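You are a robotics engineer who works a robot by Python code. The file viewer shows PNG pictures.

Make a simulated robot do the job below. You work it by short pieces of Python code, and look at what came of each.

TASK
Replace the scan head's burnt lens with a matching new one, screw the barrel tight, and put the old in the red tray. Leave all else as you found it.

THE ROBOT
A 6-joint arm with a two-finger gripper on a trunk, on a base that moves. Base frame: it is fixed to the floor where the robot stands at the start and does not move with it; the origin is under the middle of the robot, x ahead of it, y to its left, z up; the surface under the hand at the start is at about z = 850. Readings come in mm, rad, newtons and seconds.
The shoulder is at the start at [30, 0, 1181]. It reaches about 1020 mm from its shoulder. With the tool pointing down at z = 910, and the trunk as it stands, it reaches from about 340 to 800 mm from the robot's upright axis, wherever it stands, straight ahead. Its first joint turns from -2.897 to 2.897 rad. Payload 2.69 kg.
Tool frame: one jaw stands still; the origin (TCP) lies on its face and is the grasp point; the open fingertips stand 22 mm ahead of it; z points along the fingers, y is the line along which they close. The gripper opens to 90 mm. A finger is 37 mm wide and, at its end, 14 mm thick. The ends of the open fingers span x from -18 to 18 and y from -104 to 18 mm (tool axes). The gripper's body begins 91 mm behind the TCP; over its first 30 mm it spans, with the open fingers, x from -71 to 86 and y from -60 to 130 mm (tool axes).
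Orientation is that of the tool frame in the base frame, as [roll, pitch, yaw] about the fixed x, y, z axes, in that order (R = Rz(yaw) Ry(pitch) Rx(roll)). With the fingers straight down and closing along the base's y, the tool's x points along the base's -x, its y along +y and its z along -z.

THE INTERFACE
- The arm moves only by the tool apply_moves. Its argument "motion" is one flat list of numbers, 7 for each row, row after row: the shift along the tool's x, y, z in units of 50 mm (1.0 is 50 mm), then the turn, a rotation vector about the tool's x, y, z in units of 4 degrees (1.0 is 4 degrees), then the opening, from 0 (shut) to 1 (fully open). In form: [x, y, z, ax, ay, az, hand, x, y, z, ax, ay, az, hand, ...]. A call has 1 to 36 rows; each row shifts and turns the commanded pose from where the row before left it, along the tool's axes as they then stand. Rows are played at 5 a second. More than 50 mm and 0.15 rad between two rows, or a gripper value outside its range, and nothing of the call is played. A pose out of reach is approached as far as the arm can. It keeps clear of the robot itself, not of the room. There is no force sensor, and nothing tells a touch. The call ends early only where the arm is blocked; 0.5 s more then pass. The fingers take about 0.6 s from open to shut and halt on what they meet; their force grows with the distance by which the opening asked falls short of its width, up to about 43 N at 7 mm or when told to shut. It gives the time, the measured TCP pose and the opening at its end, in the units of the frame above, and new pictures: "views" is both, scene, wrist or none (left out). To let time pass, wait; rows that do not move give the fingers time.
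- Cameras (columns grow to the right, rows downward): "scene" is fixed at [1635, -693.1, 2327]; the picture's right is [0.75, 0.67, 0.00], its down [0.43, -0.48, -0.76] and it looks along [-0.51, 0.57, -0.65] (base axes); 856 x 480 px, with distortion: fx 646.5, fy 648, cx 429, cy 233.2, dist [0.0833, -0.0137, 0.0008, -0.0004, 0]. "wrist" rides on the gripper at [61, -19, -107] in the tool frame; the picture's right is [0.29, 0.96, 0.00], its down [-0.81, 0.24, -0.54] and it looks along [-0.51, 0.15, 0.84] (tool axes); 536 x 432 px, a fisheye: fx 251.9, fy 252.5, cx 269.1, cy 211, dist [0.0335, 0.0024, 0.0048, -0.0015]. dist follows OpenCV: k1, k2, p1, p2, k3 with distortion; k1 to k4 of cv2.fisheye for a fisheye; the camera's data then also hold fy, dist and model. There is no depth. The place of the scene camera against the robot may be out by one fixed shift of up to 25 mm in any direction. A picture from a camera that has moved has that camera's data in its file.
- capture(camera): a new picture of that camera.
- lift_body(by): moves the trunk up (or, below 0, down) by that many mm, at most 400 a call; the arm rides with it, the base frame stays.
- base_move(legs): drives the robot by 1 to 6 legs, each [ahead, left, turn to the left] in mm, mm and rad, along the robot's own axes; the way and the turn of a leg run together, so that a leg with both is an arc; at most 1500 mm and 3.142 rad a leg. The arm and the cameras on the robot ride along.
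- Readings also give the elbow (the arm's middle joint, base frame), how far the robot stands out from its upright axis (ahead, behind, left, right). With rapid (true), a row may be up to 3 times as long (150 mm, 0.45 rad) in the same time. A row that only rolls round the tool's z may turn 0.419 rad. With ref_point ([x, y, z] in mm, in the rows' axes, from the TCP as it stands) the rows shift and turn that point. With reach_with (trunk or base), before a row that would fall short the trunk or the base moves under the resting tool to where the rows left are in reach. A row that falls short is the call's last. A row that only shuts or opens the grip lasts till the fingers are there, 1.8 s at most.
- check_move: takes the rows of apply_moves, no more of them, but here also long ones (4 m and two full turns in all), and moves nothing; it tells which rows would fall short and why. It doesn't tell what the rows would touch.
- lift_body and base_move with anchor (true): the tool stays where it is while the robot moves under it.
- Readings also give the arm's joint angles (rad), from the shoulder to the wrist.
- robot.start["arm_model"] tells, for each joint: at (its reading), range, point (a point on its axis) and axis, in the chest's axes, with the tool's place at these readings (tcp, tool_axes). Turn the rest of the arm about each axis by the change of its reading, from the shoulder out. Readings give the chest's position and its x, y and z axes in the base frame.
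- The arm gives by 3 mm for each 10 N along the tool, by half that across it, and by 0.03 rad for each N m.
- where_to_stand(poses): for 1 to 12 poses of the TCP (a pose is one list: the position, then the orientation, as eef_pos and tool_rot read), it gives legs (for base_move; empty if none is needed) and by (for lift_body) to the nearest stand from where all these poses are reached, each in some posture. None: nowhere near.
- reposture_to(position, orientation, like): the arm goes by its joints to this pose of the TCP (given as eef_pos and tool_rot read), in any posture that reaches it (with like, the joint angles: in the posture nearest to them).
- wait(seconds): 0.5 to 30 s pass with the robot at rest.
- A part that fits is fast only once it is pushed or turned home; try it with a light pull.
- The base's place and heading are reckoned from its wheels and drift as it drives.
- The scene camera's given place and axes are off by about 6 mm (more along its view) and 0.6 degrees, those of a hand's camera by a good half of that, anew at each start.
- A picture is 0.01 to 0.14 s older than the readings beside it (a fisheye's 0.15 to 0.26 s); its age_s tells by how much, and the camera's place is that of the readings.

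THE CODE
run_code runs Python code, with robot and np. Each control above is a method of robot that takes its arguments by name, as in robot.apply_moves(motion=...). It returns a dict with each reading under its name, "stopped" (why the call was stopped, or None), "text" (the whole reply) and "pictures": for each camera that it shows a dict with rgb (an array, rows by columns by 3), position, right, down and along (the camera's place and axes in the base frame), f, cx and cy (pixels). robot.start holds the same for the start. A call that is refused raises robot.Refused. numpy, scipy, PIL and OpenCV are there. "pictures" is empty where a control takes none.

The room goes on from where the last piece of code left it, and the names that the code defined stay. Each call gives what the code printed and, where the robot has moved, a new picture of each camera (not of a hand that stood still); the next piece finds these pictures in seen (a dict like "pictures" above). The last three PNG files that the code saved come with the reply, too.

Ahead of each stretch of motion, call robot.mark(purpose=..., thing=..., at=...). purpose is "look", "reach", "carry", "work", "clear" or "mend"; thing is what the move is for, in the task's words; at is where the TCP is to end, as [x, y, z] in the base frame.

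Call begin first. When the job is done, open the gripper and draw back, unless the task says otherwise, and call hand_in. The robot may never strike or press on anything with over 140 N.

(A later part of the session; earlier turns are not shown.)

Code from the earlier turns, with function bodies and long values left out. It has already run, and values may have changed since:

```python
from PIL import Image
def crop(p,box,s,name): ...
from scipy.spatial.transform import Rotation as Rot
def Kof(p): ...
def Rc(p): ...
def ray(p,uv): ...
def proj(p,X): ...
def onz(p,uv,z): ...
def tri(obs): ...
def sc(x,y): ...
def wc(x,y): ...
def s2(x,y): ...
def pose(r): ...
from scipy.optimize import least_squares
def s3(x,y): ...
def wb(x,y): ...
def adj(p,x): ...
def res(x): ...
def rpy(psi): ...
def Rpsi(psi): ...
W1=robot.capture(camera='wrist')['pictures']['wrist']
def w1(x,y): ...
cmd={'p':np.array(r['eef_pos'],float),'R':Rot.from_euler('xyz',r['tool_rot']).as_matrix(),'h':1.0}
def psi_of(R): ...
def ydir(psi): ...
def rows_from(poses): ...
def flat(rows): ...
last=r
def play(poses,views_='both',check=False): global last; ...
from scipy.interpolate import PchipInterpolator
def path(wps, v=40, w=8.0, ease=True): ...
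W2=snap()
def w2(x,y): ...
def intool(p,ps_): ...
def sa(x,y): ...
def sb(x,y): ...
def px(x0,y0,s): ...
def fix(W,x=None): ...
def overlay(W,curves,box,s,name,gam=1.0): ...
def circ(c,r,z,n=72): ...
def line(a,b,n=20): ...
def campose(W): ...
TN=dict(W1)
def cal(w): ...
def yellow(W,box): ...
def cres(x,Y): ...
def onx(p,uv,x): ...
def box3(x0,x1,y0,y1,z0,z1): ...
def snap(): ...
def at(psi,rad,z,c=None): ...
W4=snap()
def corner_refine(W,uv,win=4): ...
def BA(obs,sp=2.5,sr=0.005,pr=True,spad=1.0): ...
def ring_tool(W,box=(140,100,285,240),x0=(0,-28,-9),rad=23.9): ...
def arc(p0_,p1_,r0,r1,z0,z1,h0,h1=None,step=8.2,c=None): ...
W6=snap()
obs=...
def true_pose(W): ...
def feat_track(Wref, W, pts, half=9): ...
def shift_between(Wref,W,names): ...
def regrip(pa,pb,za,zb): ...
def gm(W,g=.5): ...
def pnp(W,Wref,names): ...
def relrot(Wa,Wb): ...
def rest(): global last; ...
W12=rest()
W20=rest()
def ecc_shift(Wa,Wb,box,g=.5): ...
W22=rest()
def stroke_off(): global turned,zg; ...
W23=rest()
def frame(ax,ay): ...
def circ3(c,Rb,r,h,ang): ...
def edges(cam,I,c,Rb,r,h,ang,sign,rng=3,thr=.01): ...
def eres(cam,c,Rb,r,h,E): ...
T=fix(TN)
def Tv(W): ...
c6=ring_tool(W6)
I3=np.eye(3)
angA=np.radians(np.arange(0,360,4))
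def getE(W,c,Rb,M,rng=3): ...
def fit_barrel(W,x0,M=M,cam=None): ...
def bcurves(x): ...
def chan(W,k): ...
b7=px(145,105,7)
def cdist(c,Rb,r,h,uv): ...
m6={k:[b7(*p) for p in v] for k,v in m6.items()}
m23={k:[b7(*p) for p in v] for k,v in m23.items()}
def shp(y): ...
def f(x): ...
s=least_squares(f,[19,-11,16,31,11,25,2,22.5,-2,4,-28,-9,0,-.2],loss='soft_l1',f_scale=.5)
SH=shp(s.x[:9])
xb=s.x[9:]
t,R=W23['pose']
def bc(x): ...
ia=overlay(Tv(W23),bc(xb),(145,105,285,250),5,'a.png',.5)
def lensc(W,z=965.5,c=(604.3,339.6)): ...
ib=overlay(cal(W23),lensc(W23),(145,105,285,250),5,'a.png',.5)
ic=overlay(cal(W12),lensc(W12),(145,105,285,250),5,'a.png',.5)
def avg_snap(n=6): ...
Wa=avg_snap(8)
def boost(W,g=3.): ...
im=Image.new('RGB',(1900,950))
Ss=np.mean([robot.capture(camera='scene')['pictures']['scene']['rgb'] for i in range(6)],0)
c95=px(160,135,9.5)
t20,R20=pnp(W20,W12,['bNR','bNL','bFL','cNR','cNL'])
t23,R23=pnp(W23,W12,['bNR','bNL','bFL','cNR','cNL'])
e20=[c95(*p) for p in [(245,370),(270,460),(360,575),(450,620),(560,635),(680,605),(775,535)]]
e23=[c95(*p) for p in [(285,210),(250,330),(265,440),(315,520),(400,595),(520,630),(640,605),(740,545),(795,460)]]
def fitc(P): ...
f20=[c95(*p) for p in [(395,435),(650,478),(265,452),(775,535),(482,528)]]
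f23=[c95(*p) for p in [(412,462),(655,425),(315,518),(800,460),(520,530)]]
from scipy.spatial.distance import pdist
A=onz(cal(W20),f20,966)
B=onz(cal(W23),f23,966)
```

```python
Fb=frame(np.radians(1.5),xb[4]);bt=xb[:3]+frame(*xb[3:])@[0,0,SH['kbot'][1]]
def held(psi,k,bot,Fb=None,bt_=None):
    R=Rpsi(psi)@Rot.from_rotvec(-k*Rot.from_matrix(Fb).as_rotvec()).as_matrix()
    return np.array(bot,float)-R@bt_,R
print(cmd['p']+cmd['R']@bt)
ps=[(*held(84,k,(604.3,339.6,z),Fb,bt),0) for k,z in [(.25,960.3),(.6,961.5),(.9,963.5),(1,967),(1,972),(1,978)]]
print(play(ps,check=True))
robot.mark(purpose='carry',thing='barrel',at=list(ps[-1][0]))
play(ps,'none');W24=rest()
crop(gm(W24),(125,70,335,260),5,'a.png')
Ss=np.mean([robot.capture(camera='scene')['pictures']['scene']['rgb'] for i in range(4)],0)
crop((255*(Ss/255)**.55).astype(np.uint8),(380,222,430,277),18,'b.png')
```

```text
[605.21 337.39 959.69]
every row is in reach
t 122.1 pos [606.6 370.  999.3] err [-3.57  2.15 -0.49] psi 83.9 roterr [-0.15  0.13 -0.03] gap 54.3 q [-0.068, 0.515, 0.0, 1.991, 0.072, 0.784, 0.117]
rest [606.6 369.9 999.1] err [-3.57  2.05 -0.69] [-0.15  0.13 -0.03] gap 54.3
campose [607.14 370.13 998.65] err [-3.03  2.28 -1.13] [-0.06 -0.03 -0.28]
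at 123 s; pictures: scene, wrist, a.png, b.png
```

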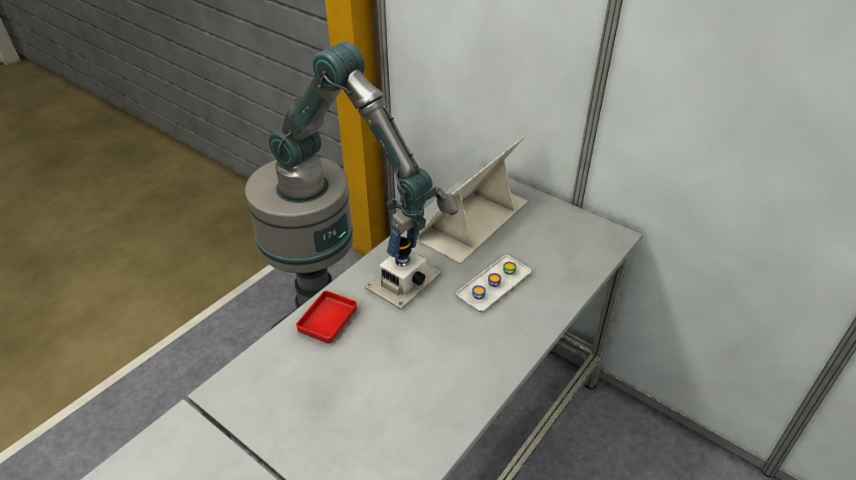

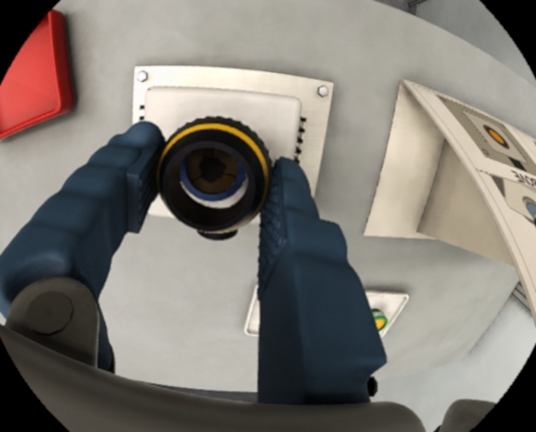

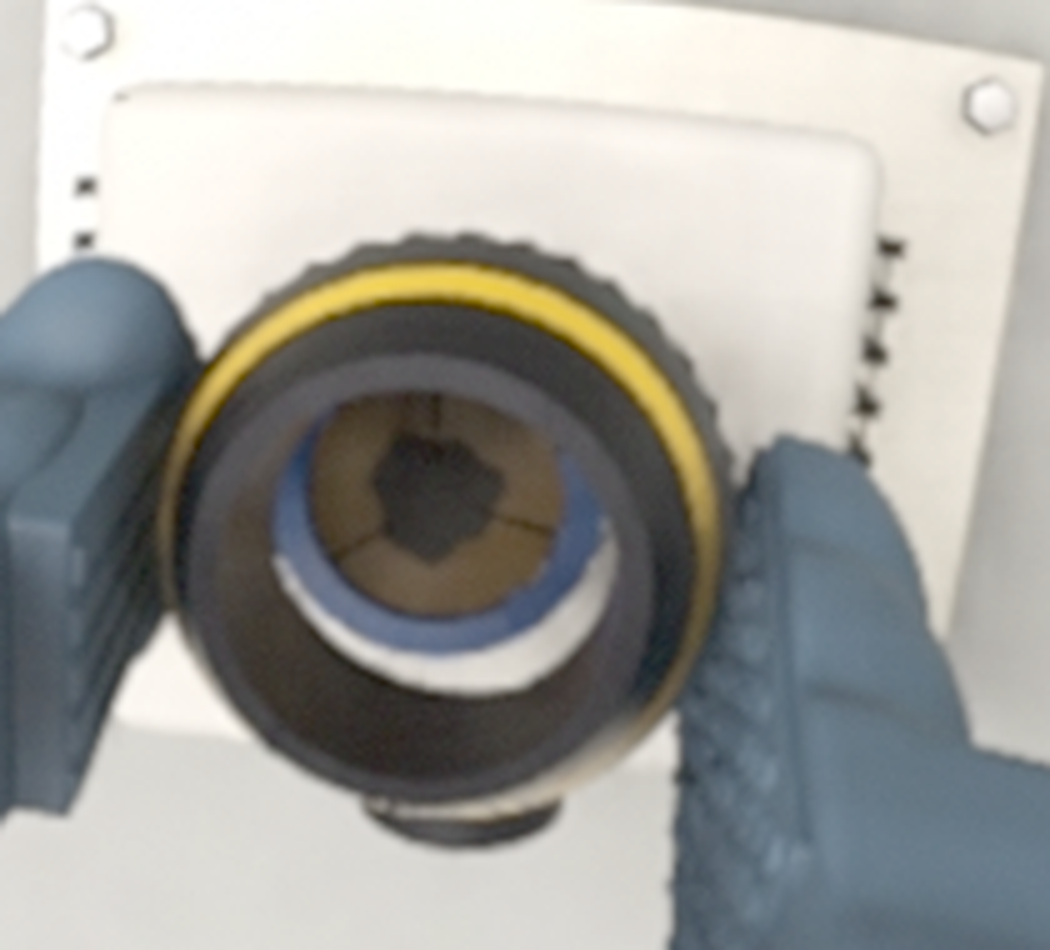

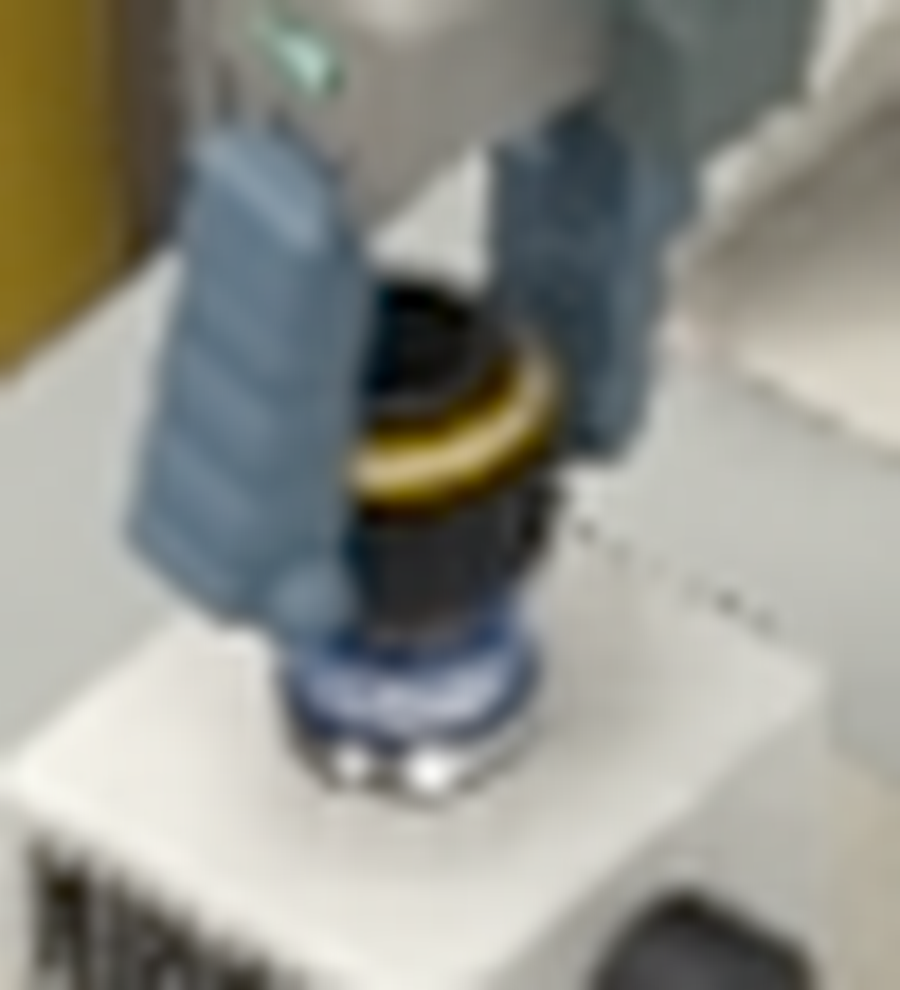

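```python
q5=px(125,70,5)
m24={'rimo':[(430,353),(300,395),(210,490),(190,580),(560,400),(635,500),(655,590),(620,700),(270,740),(400,795),(520,780)],
'rimi':[(430,388),(320,415),(235,500),(215,580),(260,700),(420,772),(560,725),(615,600),(600,490),(530,415)],
'ylo':[(440,264),(300,305),(200,400),(165,520),(580,305),(680,410),(722,540)],'yhi':[(440,300),(310,335),(215,420),(570,340),(660,425),(700,540)],
'ktop':[(450,237),(330,265),(580,270),(680,360)]}
m24={k:[q5(*p) for p in v] for k,v in m24.items()}
s=least_squares(lambda x:np.concatenate([cdist(x[:3],frame(*x[3:]),*SH[k],m24[k]) for k in m24]),xb,loss='soft_l1',f_scale=.5);xb2=s.x
print(xb2[:3],np.degrees(xb2[3:]),np.std(s.fun))
# automatic edges with the same shape
M={'ylo':[*SH['ylo'],'y',-1,np.radians(np.arange(-88,89,4))],'yhi':[*SH['yhi'],'y',1,np.radians(np.arange(-88,89,4))],'rimo':[*SH['rimo'],'B',-1,np.radians(np.arange(-80,81,4))],'rimi':[*SH['rimi'],'B',1,np.radians(np.r_[np.arange(-20,21,4),np.arange(110,251,4)])]}
def fit_barrel(W,x0,M=None,thr=.004):
    M=M or globals()['M'];x=np.array(x0,float)
    for rng in (3,2,1.5,1.5):
        E={k:edges(T,chan(W,m[2]),x[:3],frame(*x[3:]),m[0],m[1],m[4],m[3],rng,thr) for k,m in M.items()}
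        f=lambda x:np.concatenate([eres(T,x[:3],frame(*x[3:]),M[k][0],M[k][1],E[k]) for k in M])
        s=least_squares(f,x,loss='soft_l1',f_scale=.3,x_scale=[1,1,1,.02,.02]);x=s.x
    print('barrel',x[:3],'tilt',np.degrees(x[3:]),'rms %.2f'%np.std(s.fun),len(s.fun));return x
for W in (W6,W12,W22): fit_barrel(W,np.r_[ring_tool(W),0,0])
fit_barrel(W23,xb);xb3=fit_barrel(avg_snap(5),xb2)
overlay(Tv(W24),bc(xb3),(145,105,285,250),7,'a.png',.5)
im=Image.new('RGB',(1500,1000))
for i,(W,u) in enumerate([(W2,(388,59)),(W4,(67,163)),(W12,(384,230)),(W24,(364,236)),(W12,(443,63)),(W24,(402,80))]):
    im.paste(crop(W['rgb'],(u[0]-20,u[1]-20,u[0]+20,u[1]+20),12,'b.png'),(500*(i%3),500*(i//3)))
im.save('b.png')
```

```text
[  5.02 -27.58  -7.17] [  1.34 -14.63] 0.7937414140493995
barrel [  0.08 -28.36  -7.44] tilt [-0.09 -0.33] rms 0.40 176
barrel [ -0.03 -28.22  -7.11] tilt [ 0.41 -0.48] rms 0.41 178
barrel [ -0.62 -28.08  -5.49] tilt [ 1.07 -0.46] rms 0.37 178
barrel [  4.5 -27.9  -8.5] tilt [ 0.99 -8.74] rms 0.35 172
barrel [  5.46 -27.78  -8.42] tilt [  1.54 -13.51] rms 0.30 178
at 123 s; pictures: a.png, b.png
```

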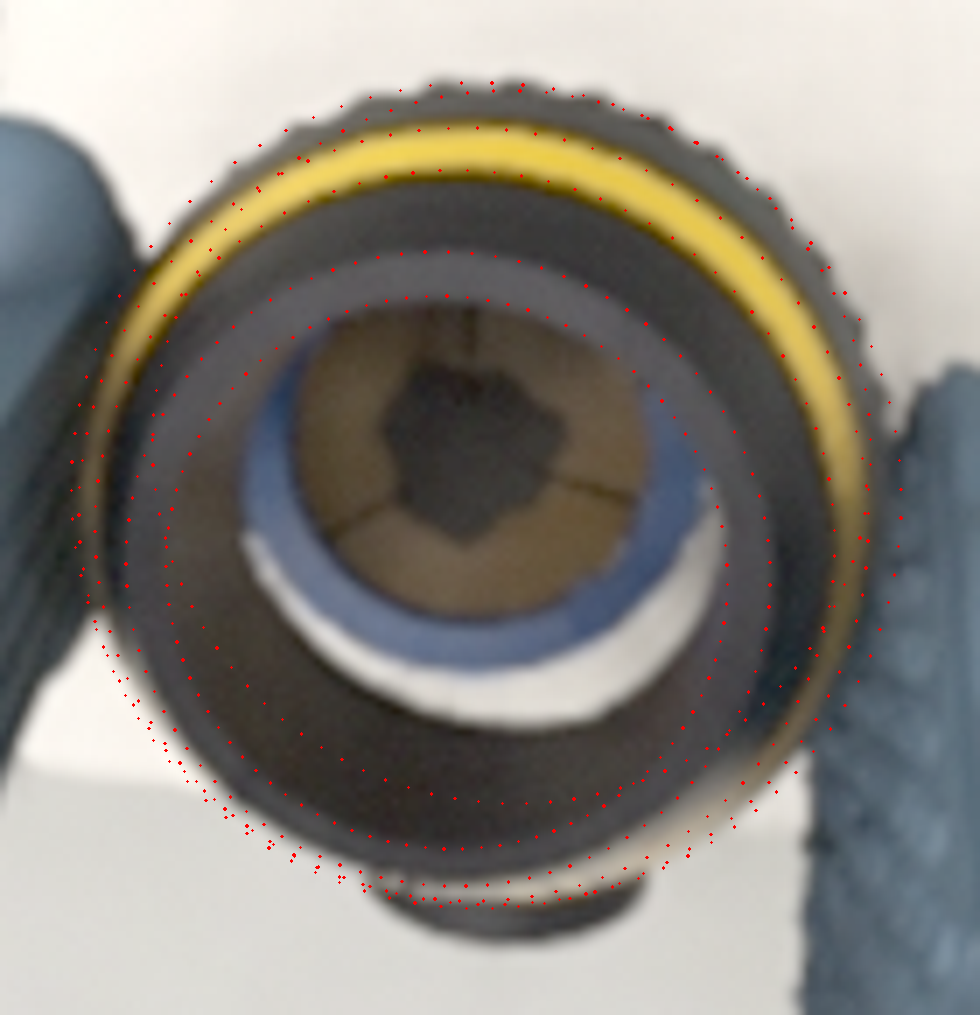

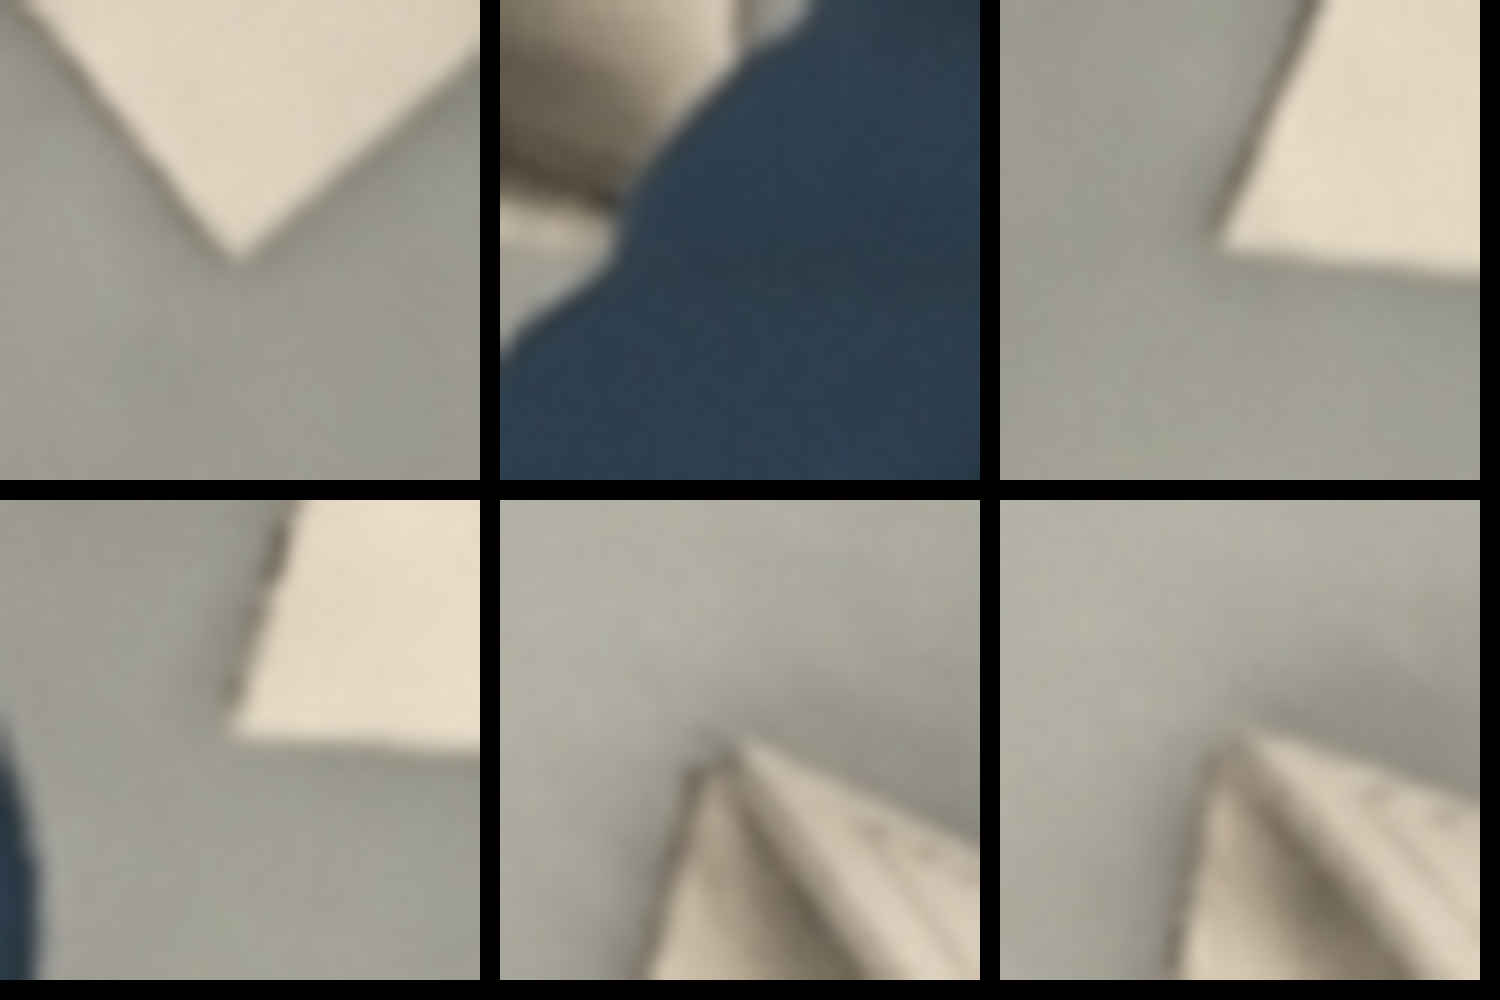

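```python
def trk(W,Wref,names):
    u0=np.array([o[2] for n in names for o in obs if o[0] is Wref and o[1]==n]);return [(W,n,tuple(u)) for n,u in zip(names,feat_track(Wref,W,u0,7))]
obs+=trk(W12,W6,['cNR','bNR','cNL','bNL','bFL'])
obs+=[(W24,'bNR',q5(85,32)),(W24,'bNL',q5(988,105)),(W24,'cNL',q5(1044,65))]
obs+=[(W2,'kB',px(368,39,12)(239,267)),(W12,'kB',px(364,210,12)(218,248)),(W24,'kB',px(344,216,12)(230,240))]
obs+=[(W12,'kF',px(423,43,12)(238,238)),(W24,'kF',px(382,60,12)(248,230)),(W1,'kF',(590/2.5,176/2.5))]
HE,X=BA(obs);T=fix(TN)
```

```text
HE [-4.88  0.23  3.14] [-0.66  0.3  -0.19] sd [0.66 0.37 1.53] [0.1  0.14 0.21] cost 42.63997256605465 pad [ 14.59  21.59 -46.92] [-3.52  0.04 -0.07  0.06 -0.07 -0.61  0.23  0.62]
bFL [661.96 430.15 865.15] [0.56 0.53 1.78]
bFR [672.41 255.62 864.99] [0.59 0.76 2.04]
bNL [537.38 422.33 864.9 ] [0.5  0.51 1.79]
bNR [548.22 247.38 864.43] [0.58 0.81 2.03]
blue [824.58 444.5  878.22] [2.07 1.04 3.02]
burn [604.7  339.15 965.76] [0.43 0.41 1.96]
cFL [672.9  442.4  860.77] [0.61 0.59 1.81]
cFR [684.13 245.25 861.37] [0.65 0.83 2.07]
cNL [525.69 432.73 861.47] [0.54 0.55 1.8 ]
cNR [538.21 236.4  861.49] [0.63 0.9  2.05]
kB [690.63 521.42 852.86] [1.17 1.33 2.68]
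kF [498.05 508.94 859.04] [0.78 0.79 1.84]
px rms 0.2026554281823086
[[ 0.03  0.12  0.   -0.02  0.02  0.16]
 [ 0.82 -0.08 -0.84 -0.07 -0.08  0.06]
 [-0.34 -0.88 -0.1  -0.06 -0.04  0.24]
 [ 0.37 -0.34  0.7  -0.   -0.07 -0.19]
 [ 0.63 -0.13  0.11 -0.01 -0.07 -0.28]
 [-0.83  0.31 -0.42  0.09  0.13 -0.09]
 [-0.68  1.    0.55  0.08  0.05  0.1 ]]
at 123 s; pictures: none, as the robot has not moved
```

```python
bore=[q5(*p) for p in [(283,575),(360,660),(470,692),(570,660),(612,570)]]
for h in (10,20,25,29,33):
    s=least_squares(lambda r:cdist(xb3[:3],frame(*xb3[3:]),r[0],h,bore),[20]);print(h,s.x,np.std(s.fun))
def sync(W):
    p=(pose(last)[0]+W['pose'][0])/2;print('sync',p-cmd['p']);cmd['p']=p
sync(W24)
def tilt_of(R,psi): return Rot.from_matrix(Rpsi(psi).T@R).as_rotvec()
def path2(wps,v=40,w=8.0):
    # wps: (pos,psi,hand[,tilt rotvec]); the first is the present pose
    A=np.array([list(k[0])+[k[1],k[2]]+list(np.degrees(k[3]) if len(k)>3 else [0,0,0]) for k in wps],float)
    def L(B,e): return np.maximum(np.maximum(np.linalg.norm(np.diff(B[:,:3],axis=0),axis=1)/v,np.linalg.norm(np.diff(B[:,[3,5,6,7]],axis=0),axis=1)/w),e)
    t=np.r_[0,np.cumsum(L(A,1e-3))];f=PchipInterpolator(t,A);tt=np.linspace(0,t[-1],800);c=np.r_[0,np.cumsum(L(f(tt),1e-6))]
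    n=int(np.ceil(c[-1]+1.0));st=np.ones(n)
    if n>=3: st[0]=st[-1]=.5
    B=f(np.interp(np.cumsum(st)/st.sum()*c[-1],c,tt))
    return [(b[:3].copy(),Rpsi(b[3])@Rot.from_rotvec(np.radians(b[5:8])).as_matrix(),b[4]) for b in B]
tl=tilt_of(cmd['R'],84)
Pb=np.array([693,188,0.])
ps=path2([(cmd['p'],84,0,tl),([613,357,1014],84,0,tl*.8),([662,255,1003],84,0,tl*.2),(Pb+[-2,5,935],84,0),(Pb+[0,0,890],84,0)],v=35)
ps+=[(Pb+[0,0,884],Rpsi(84),0)]
print(len(ps),play(ps,check=True))
robot.mark(purpose='carry',thing='barrel',at=list(Pb+[0,0,876]))
play(ps,'none');W25=rest();xb4=fit_barrel(W25,xb3)
crop(gm(W25),(100,70,340,280),4.5,'a.png')
Ss=robot.capture(camera='scene')['pictures']['scene'];crop(Ss,(340,230,460,350),8,'b.png')
```

```text
10 [15.38] 1.9542242106920866
20 [17.88] 1.2161015635685786
25 [19.2] 1.7390316515730373
29 [20.28] 2.2371116028067273
33 [21.38] 2.7231387905120727
sync [-3.3   2.17 -0.91]
11 every row is in reach
t 125.2 pos [693.  188.8 885.3] err [0.  0.8 1.3] psi 83.9 roterr [-0.2   0.08 -0.11] gap 54.3 q [0.25, 0.833, 0.0, 1.763, -0.005, 0.543, -0.143]
rest [693.1 188.8 885.4] err [0.1 0.8 1.4] [-0.2   0.08 -0.11] gap 54.3
campose [694.43 188.44 885.57] err [1.43 0.44 1.57] [-0.21 -0.1  -0.14]
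barrel [  5.73 -27.76  -8.19] tilt [  1.45 -13.7 ] rms 0.33 161
at 126 s; pictures: scene, wrist, a.png, b.png
```

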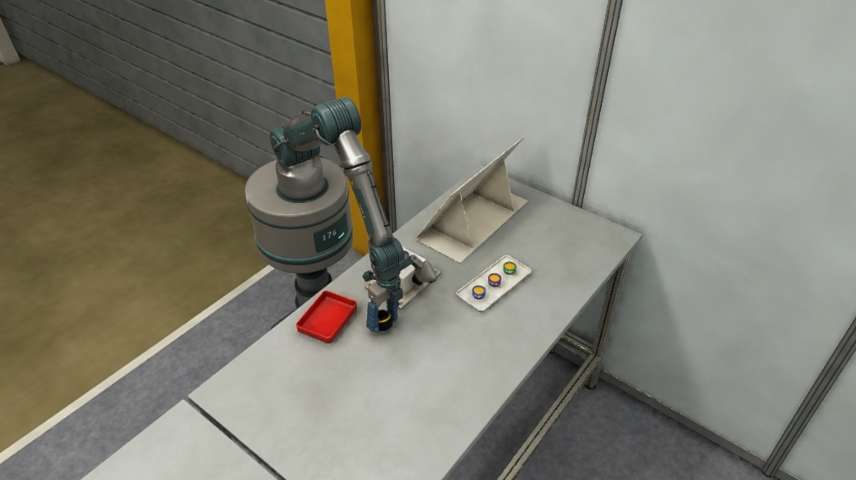

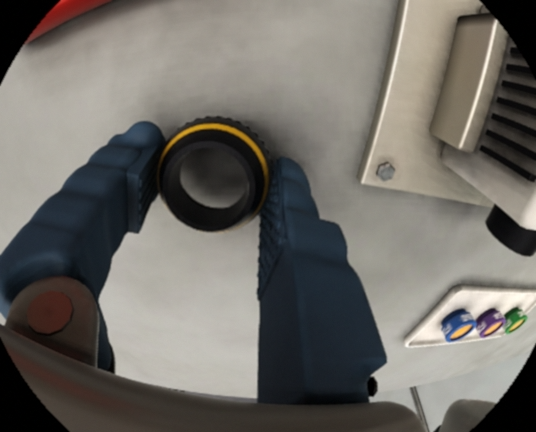

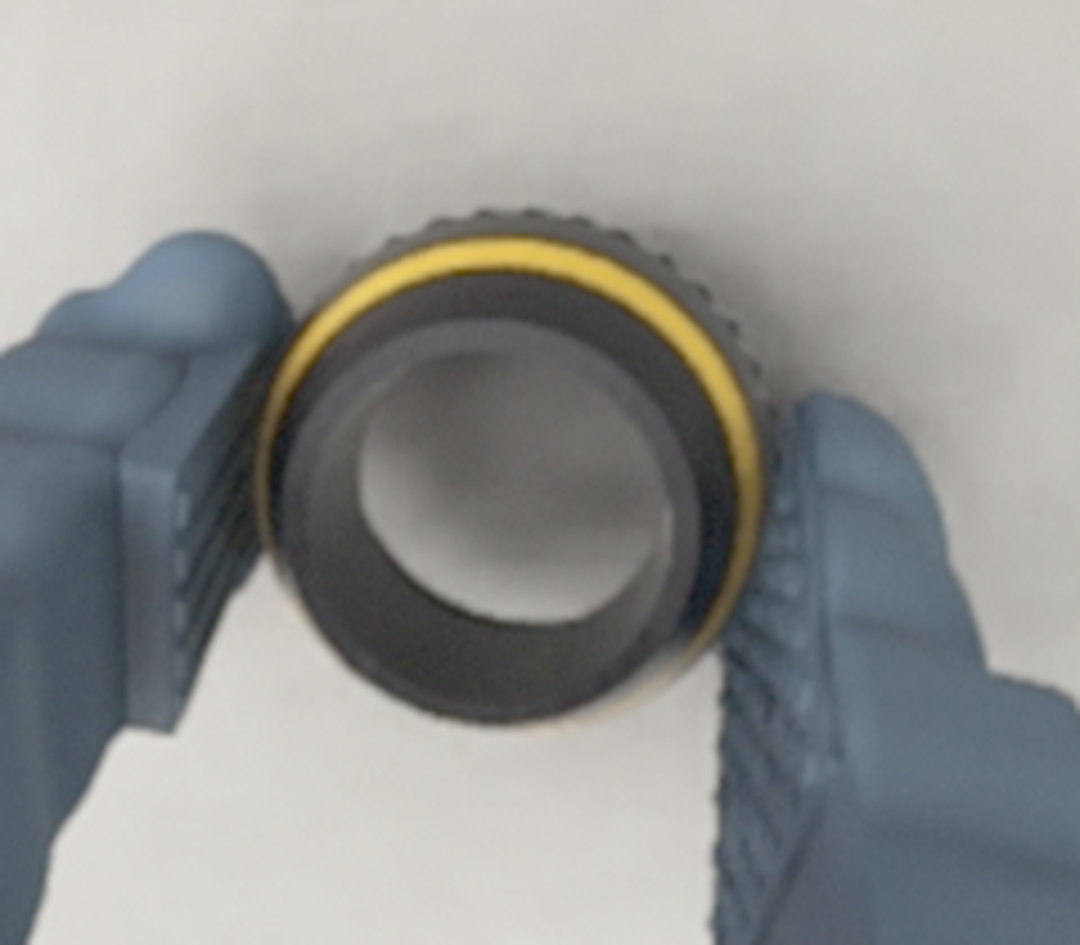

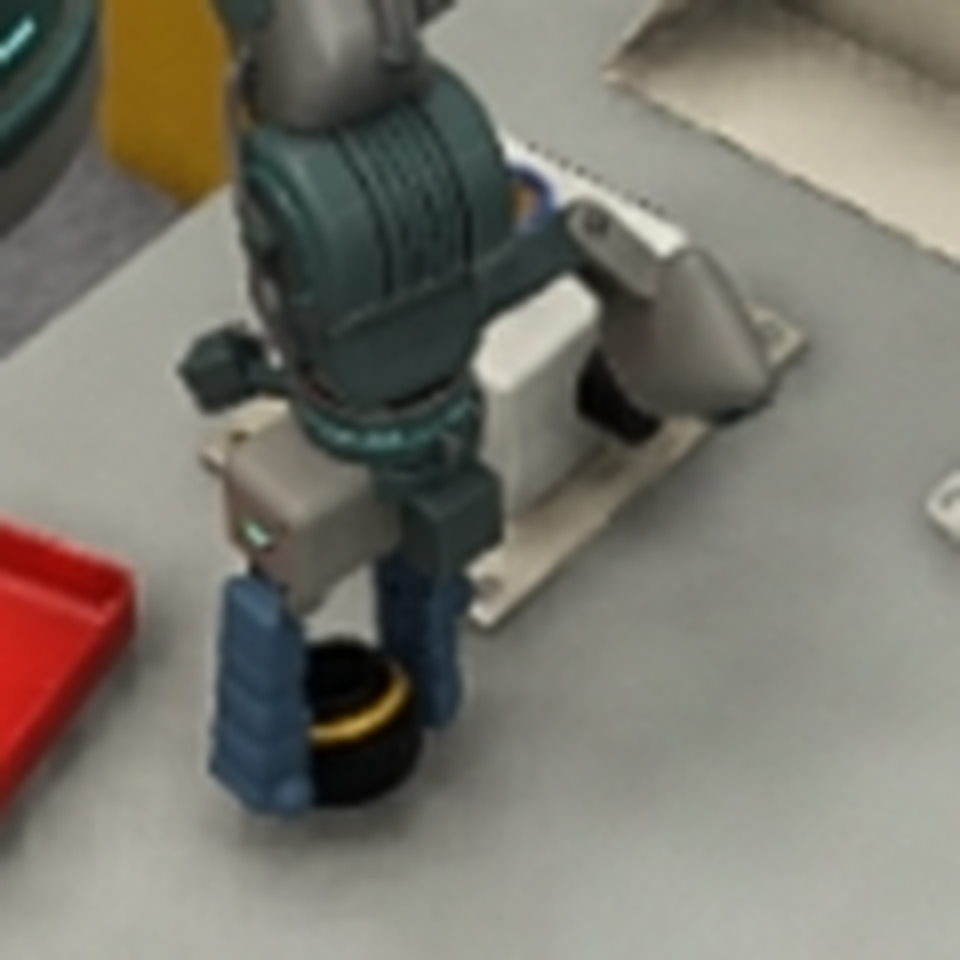

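```python
Wq=avg_snap(5)
crop(Wq['rgb'].astype(np.uint8),(345,140,415,205),14,'a.png')
crop(Wq['rgb'].astype(np.uint8),(395,275,536,360),8,'b.png')
print(proj(cal(W25),X['cFR']),proj(cal(W25),X['bFR']),proj(cal(W25),X['blue']))
```

```text
[366.68 180.67] [391.09 168.93] [462.96 329.9 ]
at 126 s; pictures: a.png, b.png
```

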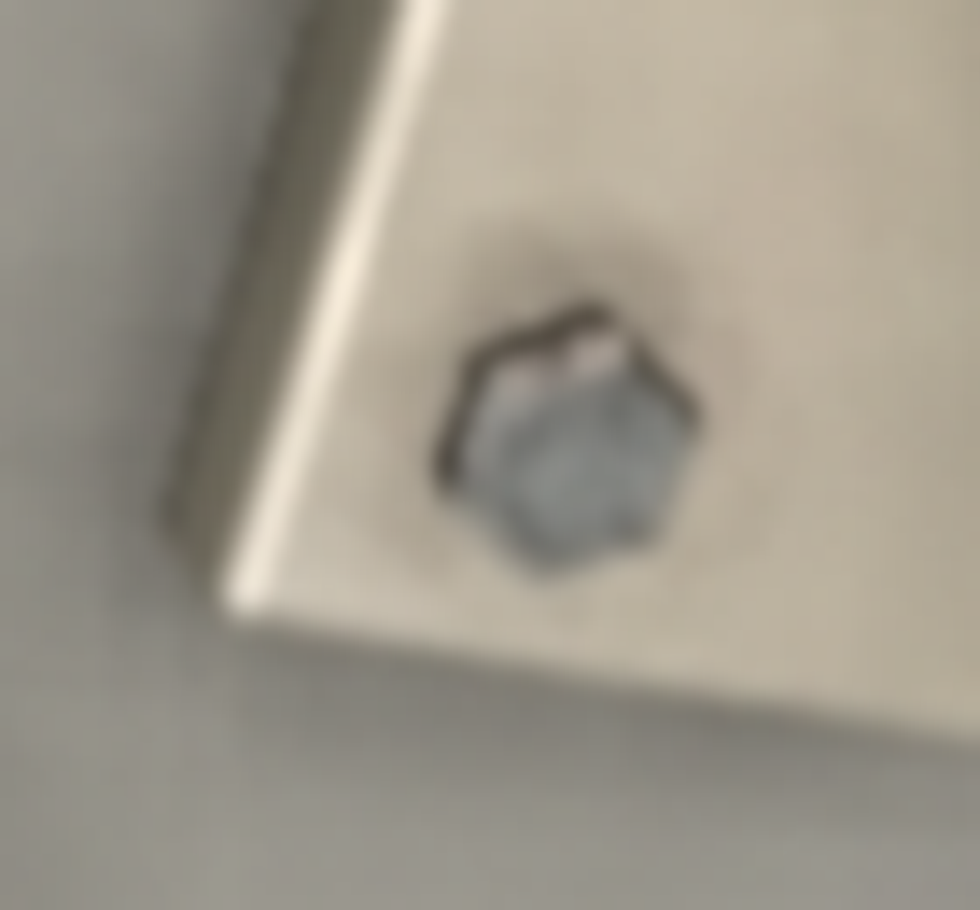

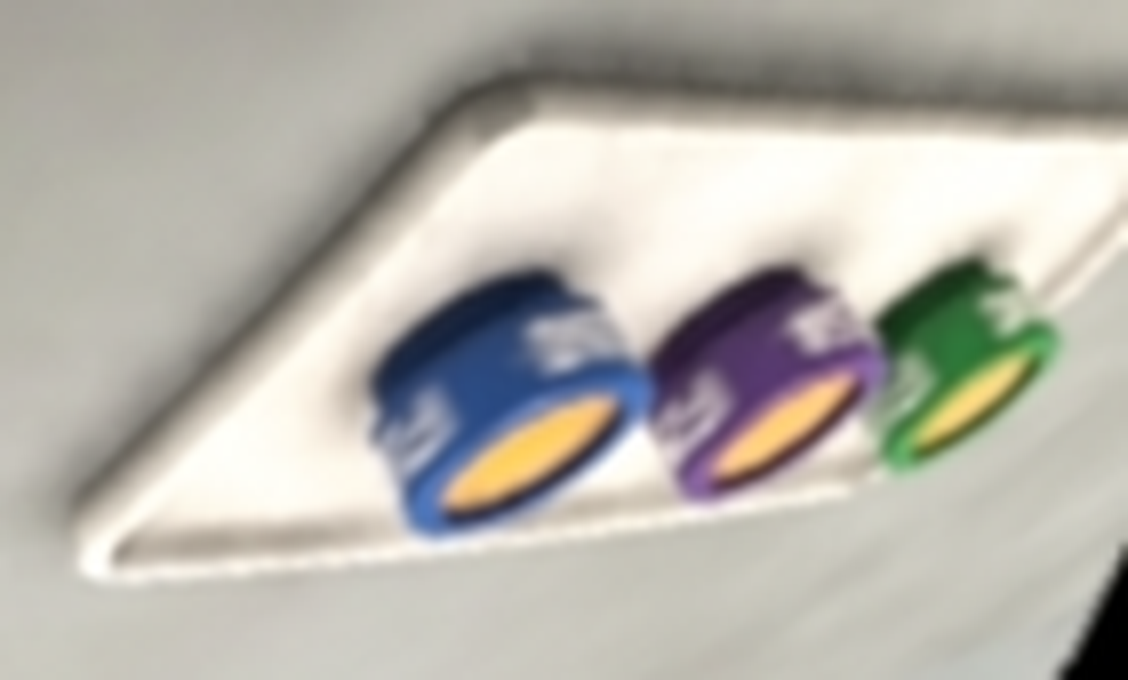

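```python
c14=px(345,140,14);c8=px(395,275,8)
obs+=[(W25,'cFR',c14(228,612)),(W25,'bFR',c14(575,465)),(W25,'blue',c8(530,455))]
HE2,X2=BA(obs)
print(last['text'])
cw=cal(W25);d=ray(cw,c14(162,522));P_=X2['cFR'];k=(P_[:2]-cw['position'][:2])@d[:2]/(d[:2]@d[:2]);print('plate bottom',cw['position']+k*d)
```

```text
HE [-4.06 -0.17  2.02] [-0.72  0.23 -0.39] sd [0.6  0.32 1.48] [0.09 0.13 0.17] cost 48.73557805271388 pad [ 14.8   21.81 -47.35] [-3.7   0.08 -0.44  0.14 -0.28 -0.55 -0.22  0.57]
bFL [662.29 430.67 864.89] [0.51 0.49 1.68]
bFR [673.64 254.94 864.34] [0.44 0.45 1.66]
bNL [536.98 422.39 864.57] [0.48 0.48 1.7 ]
bNR [548.42 246.48 863.91] [0.51 0.74 1.89]
blue [824.91 445.53 879.18] [0.98 0.89 1.91]
burn [604.83 339.08 965.52] [0.43 0.41 1.94]
cFL [673.26 443.02 860.43] [0.54 0.55 1.71]
cFR [685.37 244.28 860.  ] [0.48 0.47 1.67]
cNL [525.2  432.82 861.07] [0.52 0.51 1.7 ]
cNR [538.39 235.31 860.76] [0.55 0.82 1.91]
kB [690.51 522.18 853.35] [1.09 1.3  2.6 ]
kF [497.25 509.19 858.98] [0.71 0.73 1.78]
px rms 0.20686332556985326
[[-0.33  0.41  0.27 -0.02  0.05  0.13]
 [ 1.06 -0.17 -0.61 -0.11 -0.1   0.06]
 [-0.18 -1.17  0.22 -0.07 -0.08  0.26]
 [ 0.53 -0.55  0.64 -0.03 -0.08 -0.17]
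 [ 1.03 -0.28 -0.19 -0.02 -0.1  -0.29]
 [-0.45  0.16 -0.66  0.08  0.09 -0.11]
 [-0.47  0.84  0.39  0.05  0.03  0.1 ]
 [-1.2   0.76 -0.06 -0.02  0.03  0.08]]
clock: 125.7
eef_pos: [693.1, 188.8, 885.4]
tool_rot: [-3.138, -0.001, 3.035]
finger_gap: 54.3
joint angles: [0.25, 0.833, 0.0, 1.763, -0.005, 0.543, -0.143]
elbow: [469.9, 240.9, 1423.7]
trunk travel left (down, up): [-250.0, 290.0]
robot x, y, heading: [123.4, 330.3, -0.004]
stands out: [671.0, 270.0, 270.0, 270.0]
chest position: [125.8, 328.8, 1180.6]
chest axes: [[1.0, -0.0036, -0.0035], [0.0036, 1.0, 0.0008], [0.0035, -0.0008, 1.0]]
plate bottom [685.96 243.83 850.31]
at 126 s; pictures: none, as the robot has not moved
```

```python
HE,X=HE2,X2;T=fix(TN);sync(W25)
p=cmd['p'].copy()
ps=[(np.r_[p[:2],z],Rpsi(84),0) for z in (881,877.5,875,873.3)]
play(ps,'none');W26=rest();xb5=fit_barrel(W26,np.r_[3,-28,-7,0.02,-.12])
overlay(Tv(W26),bc(xb5),(145,105,285,250),6,'a.png',.5)
```

```text
sync [0.77 0.62 1.49]
t 126.7 pos [693.9 187.5 876.8] err [ 0.13 -1.12  3.5 ] psi 84.1 roterr [-0.48  0.16  0.12] gap 54.3 q [0.248, 0.852, 0.0, 1.751, -0.019, 0.538, -0.133]
rest [693.9 187.3 876.8] err [ 0.13 -1.32  3.5 ] [-0.48  0.16  0.12] gap 53.8
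campose [695.38 188.11 878.  ] err [ 1.61 -0.5   4.7 ] [-0.41  0.02 -0.02]
barrel [  3.31 -28.21  -9.73] tilt [-0.27 -1.78] rms 0.38 167
at 127 s; pictures: scene, wrist, a.png
```

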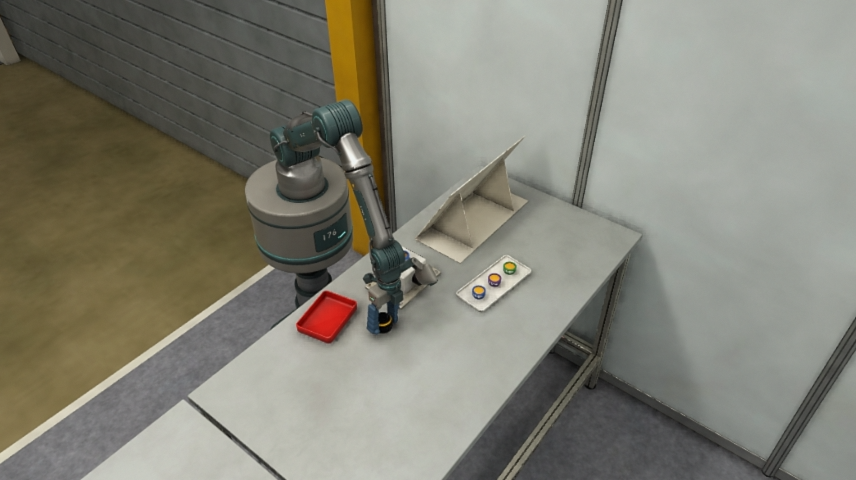

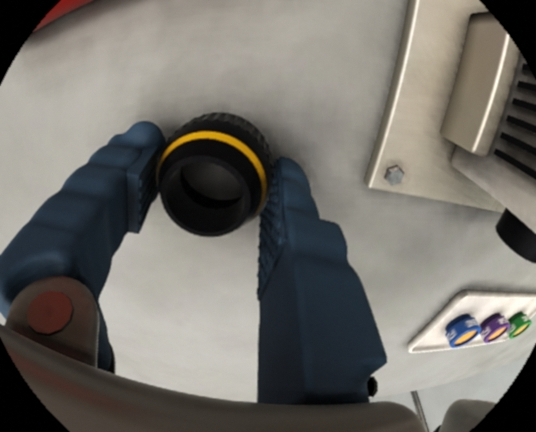

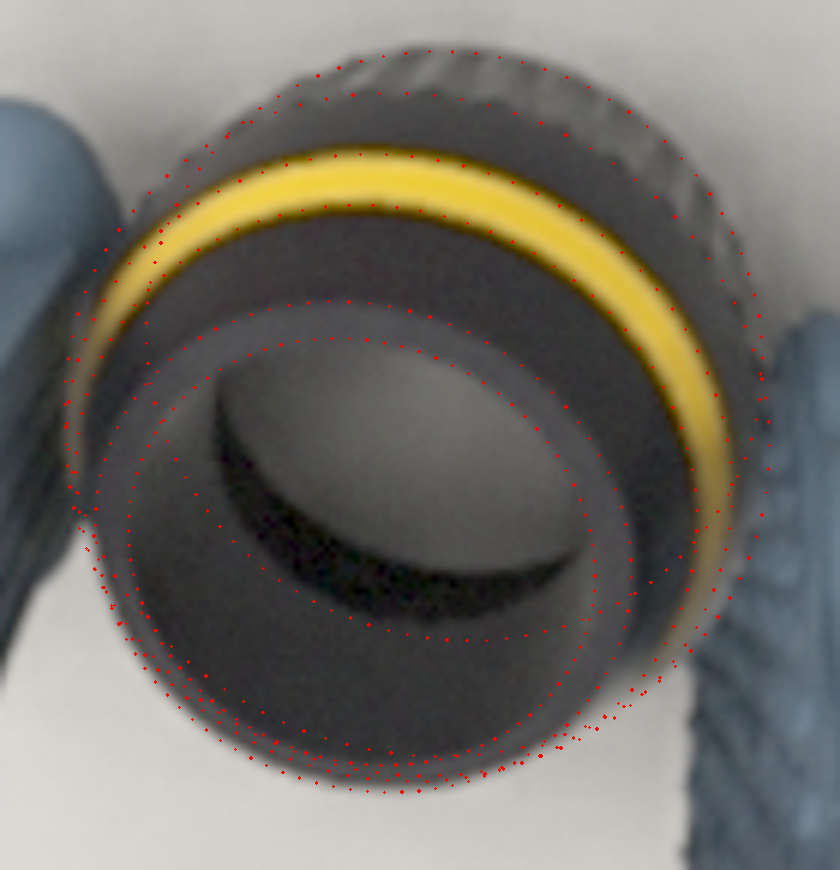

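```python
t,R=W26['pose'];t=(t+pose(last)[0])/2;Bw=t+R@xb5[:3];print('barrel ring',Bw)
p=cmd['p'].copy();y84=ydir(84)
robot.mark(purpose='clear',thing='barrel',at=list(p+y84*4+[0,0,60]))
ps=[(p+[0,0,3],Rpsi(84),0),(p+[0,0,3],Rpsi(84),.76),(p+y84*3.5+[0,0,8],Rpsi(84),.76)]
C=np.array([604.7,339.2,0])
tgt=at(84,26,1012)
ps+=path2([(p+y84*3.5+[0,0,8],84,.76),(p+y84*4+[0,0,60],84,.76),([668,250,1005],84,.72),([622,345,1022],84,.68),(tgt,84,.66)],v=40)
print(len(ps),play(ps,check=True))
play(ps[:5],'none') if False else None
robot.mark(purpose='reach',thing='burnt lens',at=list(at(84,20,974)))
play(ps,'none');W27=rest();W27a=avg_snap(5)
crop(W27a['rgb'].astype(np.uint8),(160,80,280,200),9,'a.png')
Ss=np.mean([robot.capture(camera='scene')['pictures']['scene']['rgb'] for i in range(4)],0).astype(np.uint8)
crop(Ss,(360,225,450,345),9,'b.png')
```

```text
barrel ring [688.39 160.07 887.32]
12 every row is in reach
t 130.4 pos [ 608.4  365.3 1011.9] err [ 0.98  0.24 -0.1 ] psi 84.0 roterr [-0.13  0.19  0.01] gap 59.2 q [-0.082, 0.428, 0.0, 2.098, -0.003, 0.616, 0.187]
rest [ 608.5  365.2 1012. ] err [1.08 0.14 0.  ] [-0.02  0.17  0.01] gap 59.2
campose [ 607.37  365.31 1012.08] err [-0.05  0.26  0.08] [-0.09 -0.09 -0.  ]
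at 131 s; pictures: scene, wrist, a.png, b.png
```

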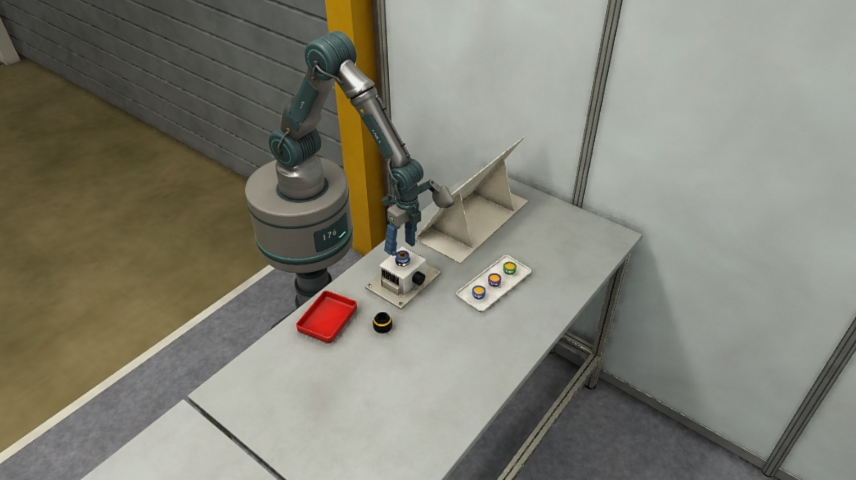

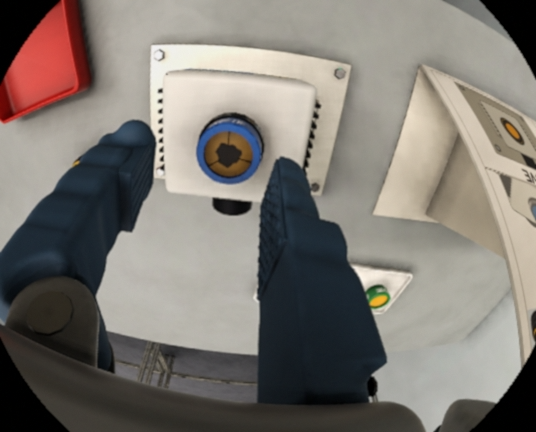

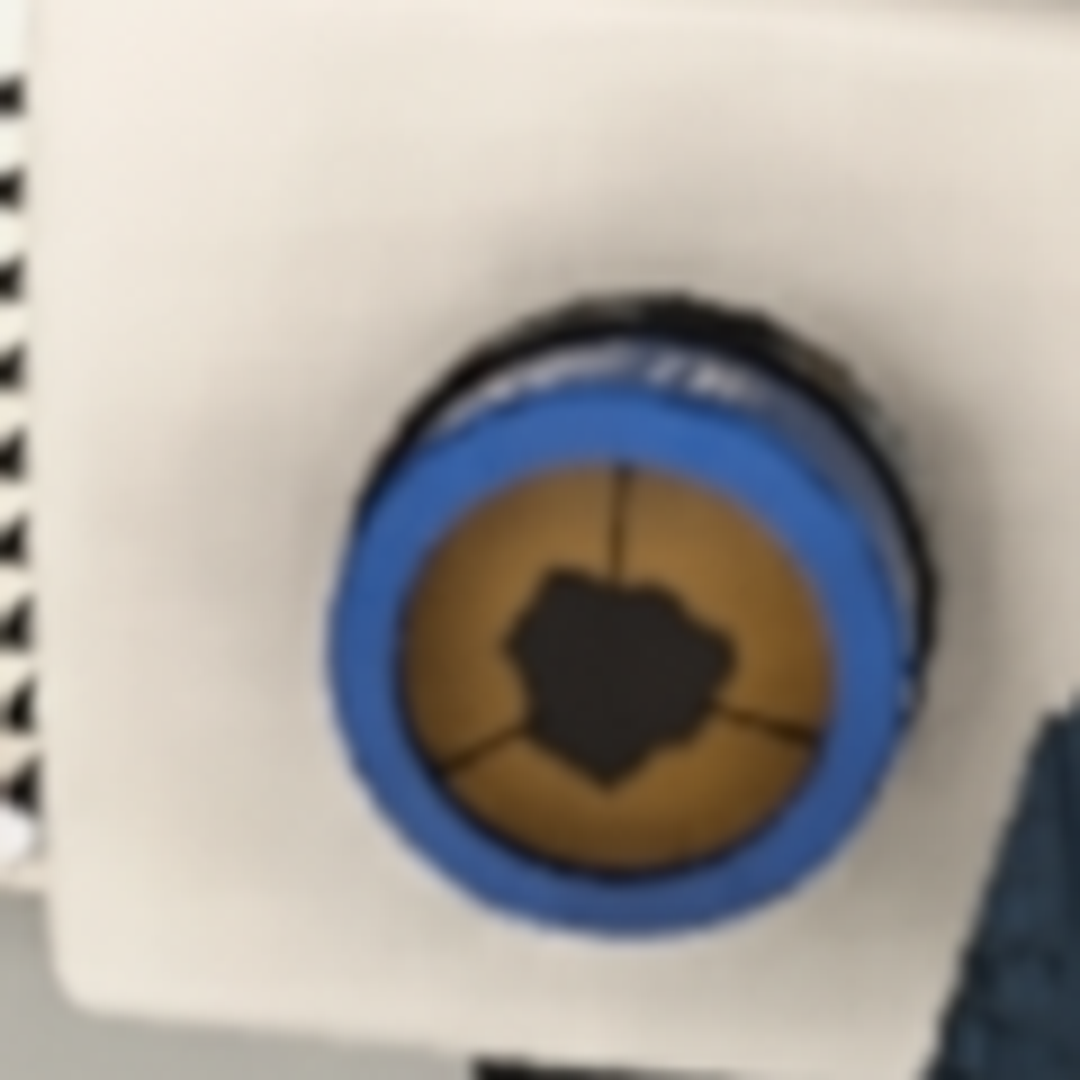

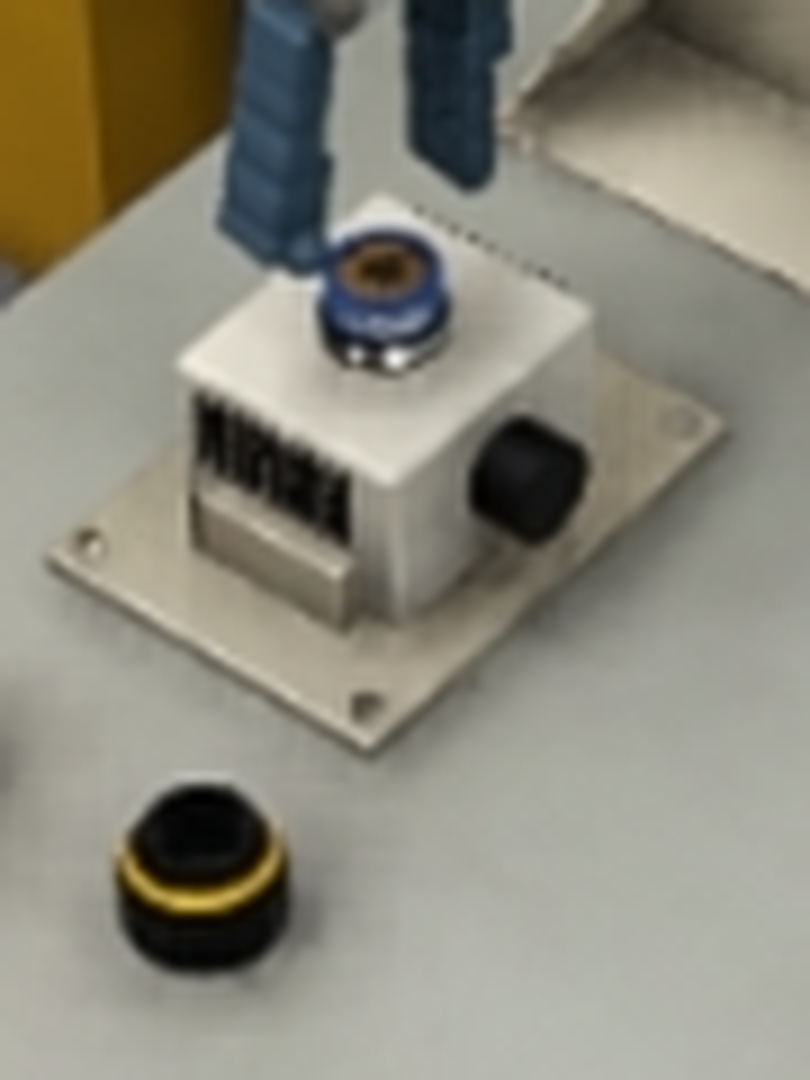

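```python
def predpx(W,n): return proj(cal(W),X[n])
def show_feats(W,names,name='c.png',r=12,s=14):
    im=Image.new('RGB',(2*r*s*min(len(names),4),2*r*s*((len(names)+3)//4)));org={}
    for i,n in enumerate(names):
        u=np.round(predpx(W,n)).astype(int);org[n]=(u[0]-r,u[1]-r,2*r*s*(i%4),2*r*s*(i//4))
        im.paste(crop(np.asarray(W['rgb']).astype(np.uint8),(u[0]-r,u[1]-r,u[0]+r,u[1]+r),s,name),org[n][2:])
    im.save(name)
    return lambda n,x,y:px(org[n][0],org[n][1],s)(x-org[n][2],y-org[n][3])
g27=show_feats(W27a,['cNR','bNR','cNL','bNL','bFL','bFR','kB','kF'])
def fit_circle(cam,I,c,r,sign,ang,free=(0,1,3),thr=.01,rngs=(4,2,1.5)):
    x=np.r_[c,r].astype(float);fr=list(free)
    for rng in rngs:
        E=edges(cam,I,x[:3],I3,x[3],0,ang,sign,rng,thr)
        def f(v):
            y=x.copy();y[fr]=v;return eres(cam,y[:3],I3,y[3],0,E)
        s=least_squares(f,x[fr],loss='soft_l1',f_scale=.3);x[fr]=s.x
    return x,round(float(np.std(s.fun)),2),len(E)
for z in (963,966,969):
    print(fit_circle(cal(W27a),chan(W27a,'b'),(604.7,339.2,z),20.5,-1,angA),fit_circle(cal(W27a),chan(W27a,'b'),(604.7,339.2,z),15.5,1,angA))
```

```text
(array([606.18, 338.74, 963.  ,  21.07]), 0.19, 90) (array([606.31, 338.73, 963.  ,  15.78]), 0.12, 90)
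(array([605.05, 339.01, 966.  ,  20.66]), 0.19, 90) (array([605.18, 339.01, 966.  ,  15.47]), 0.12, 90)
(array([603.92, 339.29, 969.  ,  20.25]), 0.19, 90) (array([604.05, 339.28, 969.  ,  15.17]), 0.12, 90)
at 131 s; pictures: c.png
```

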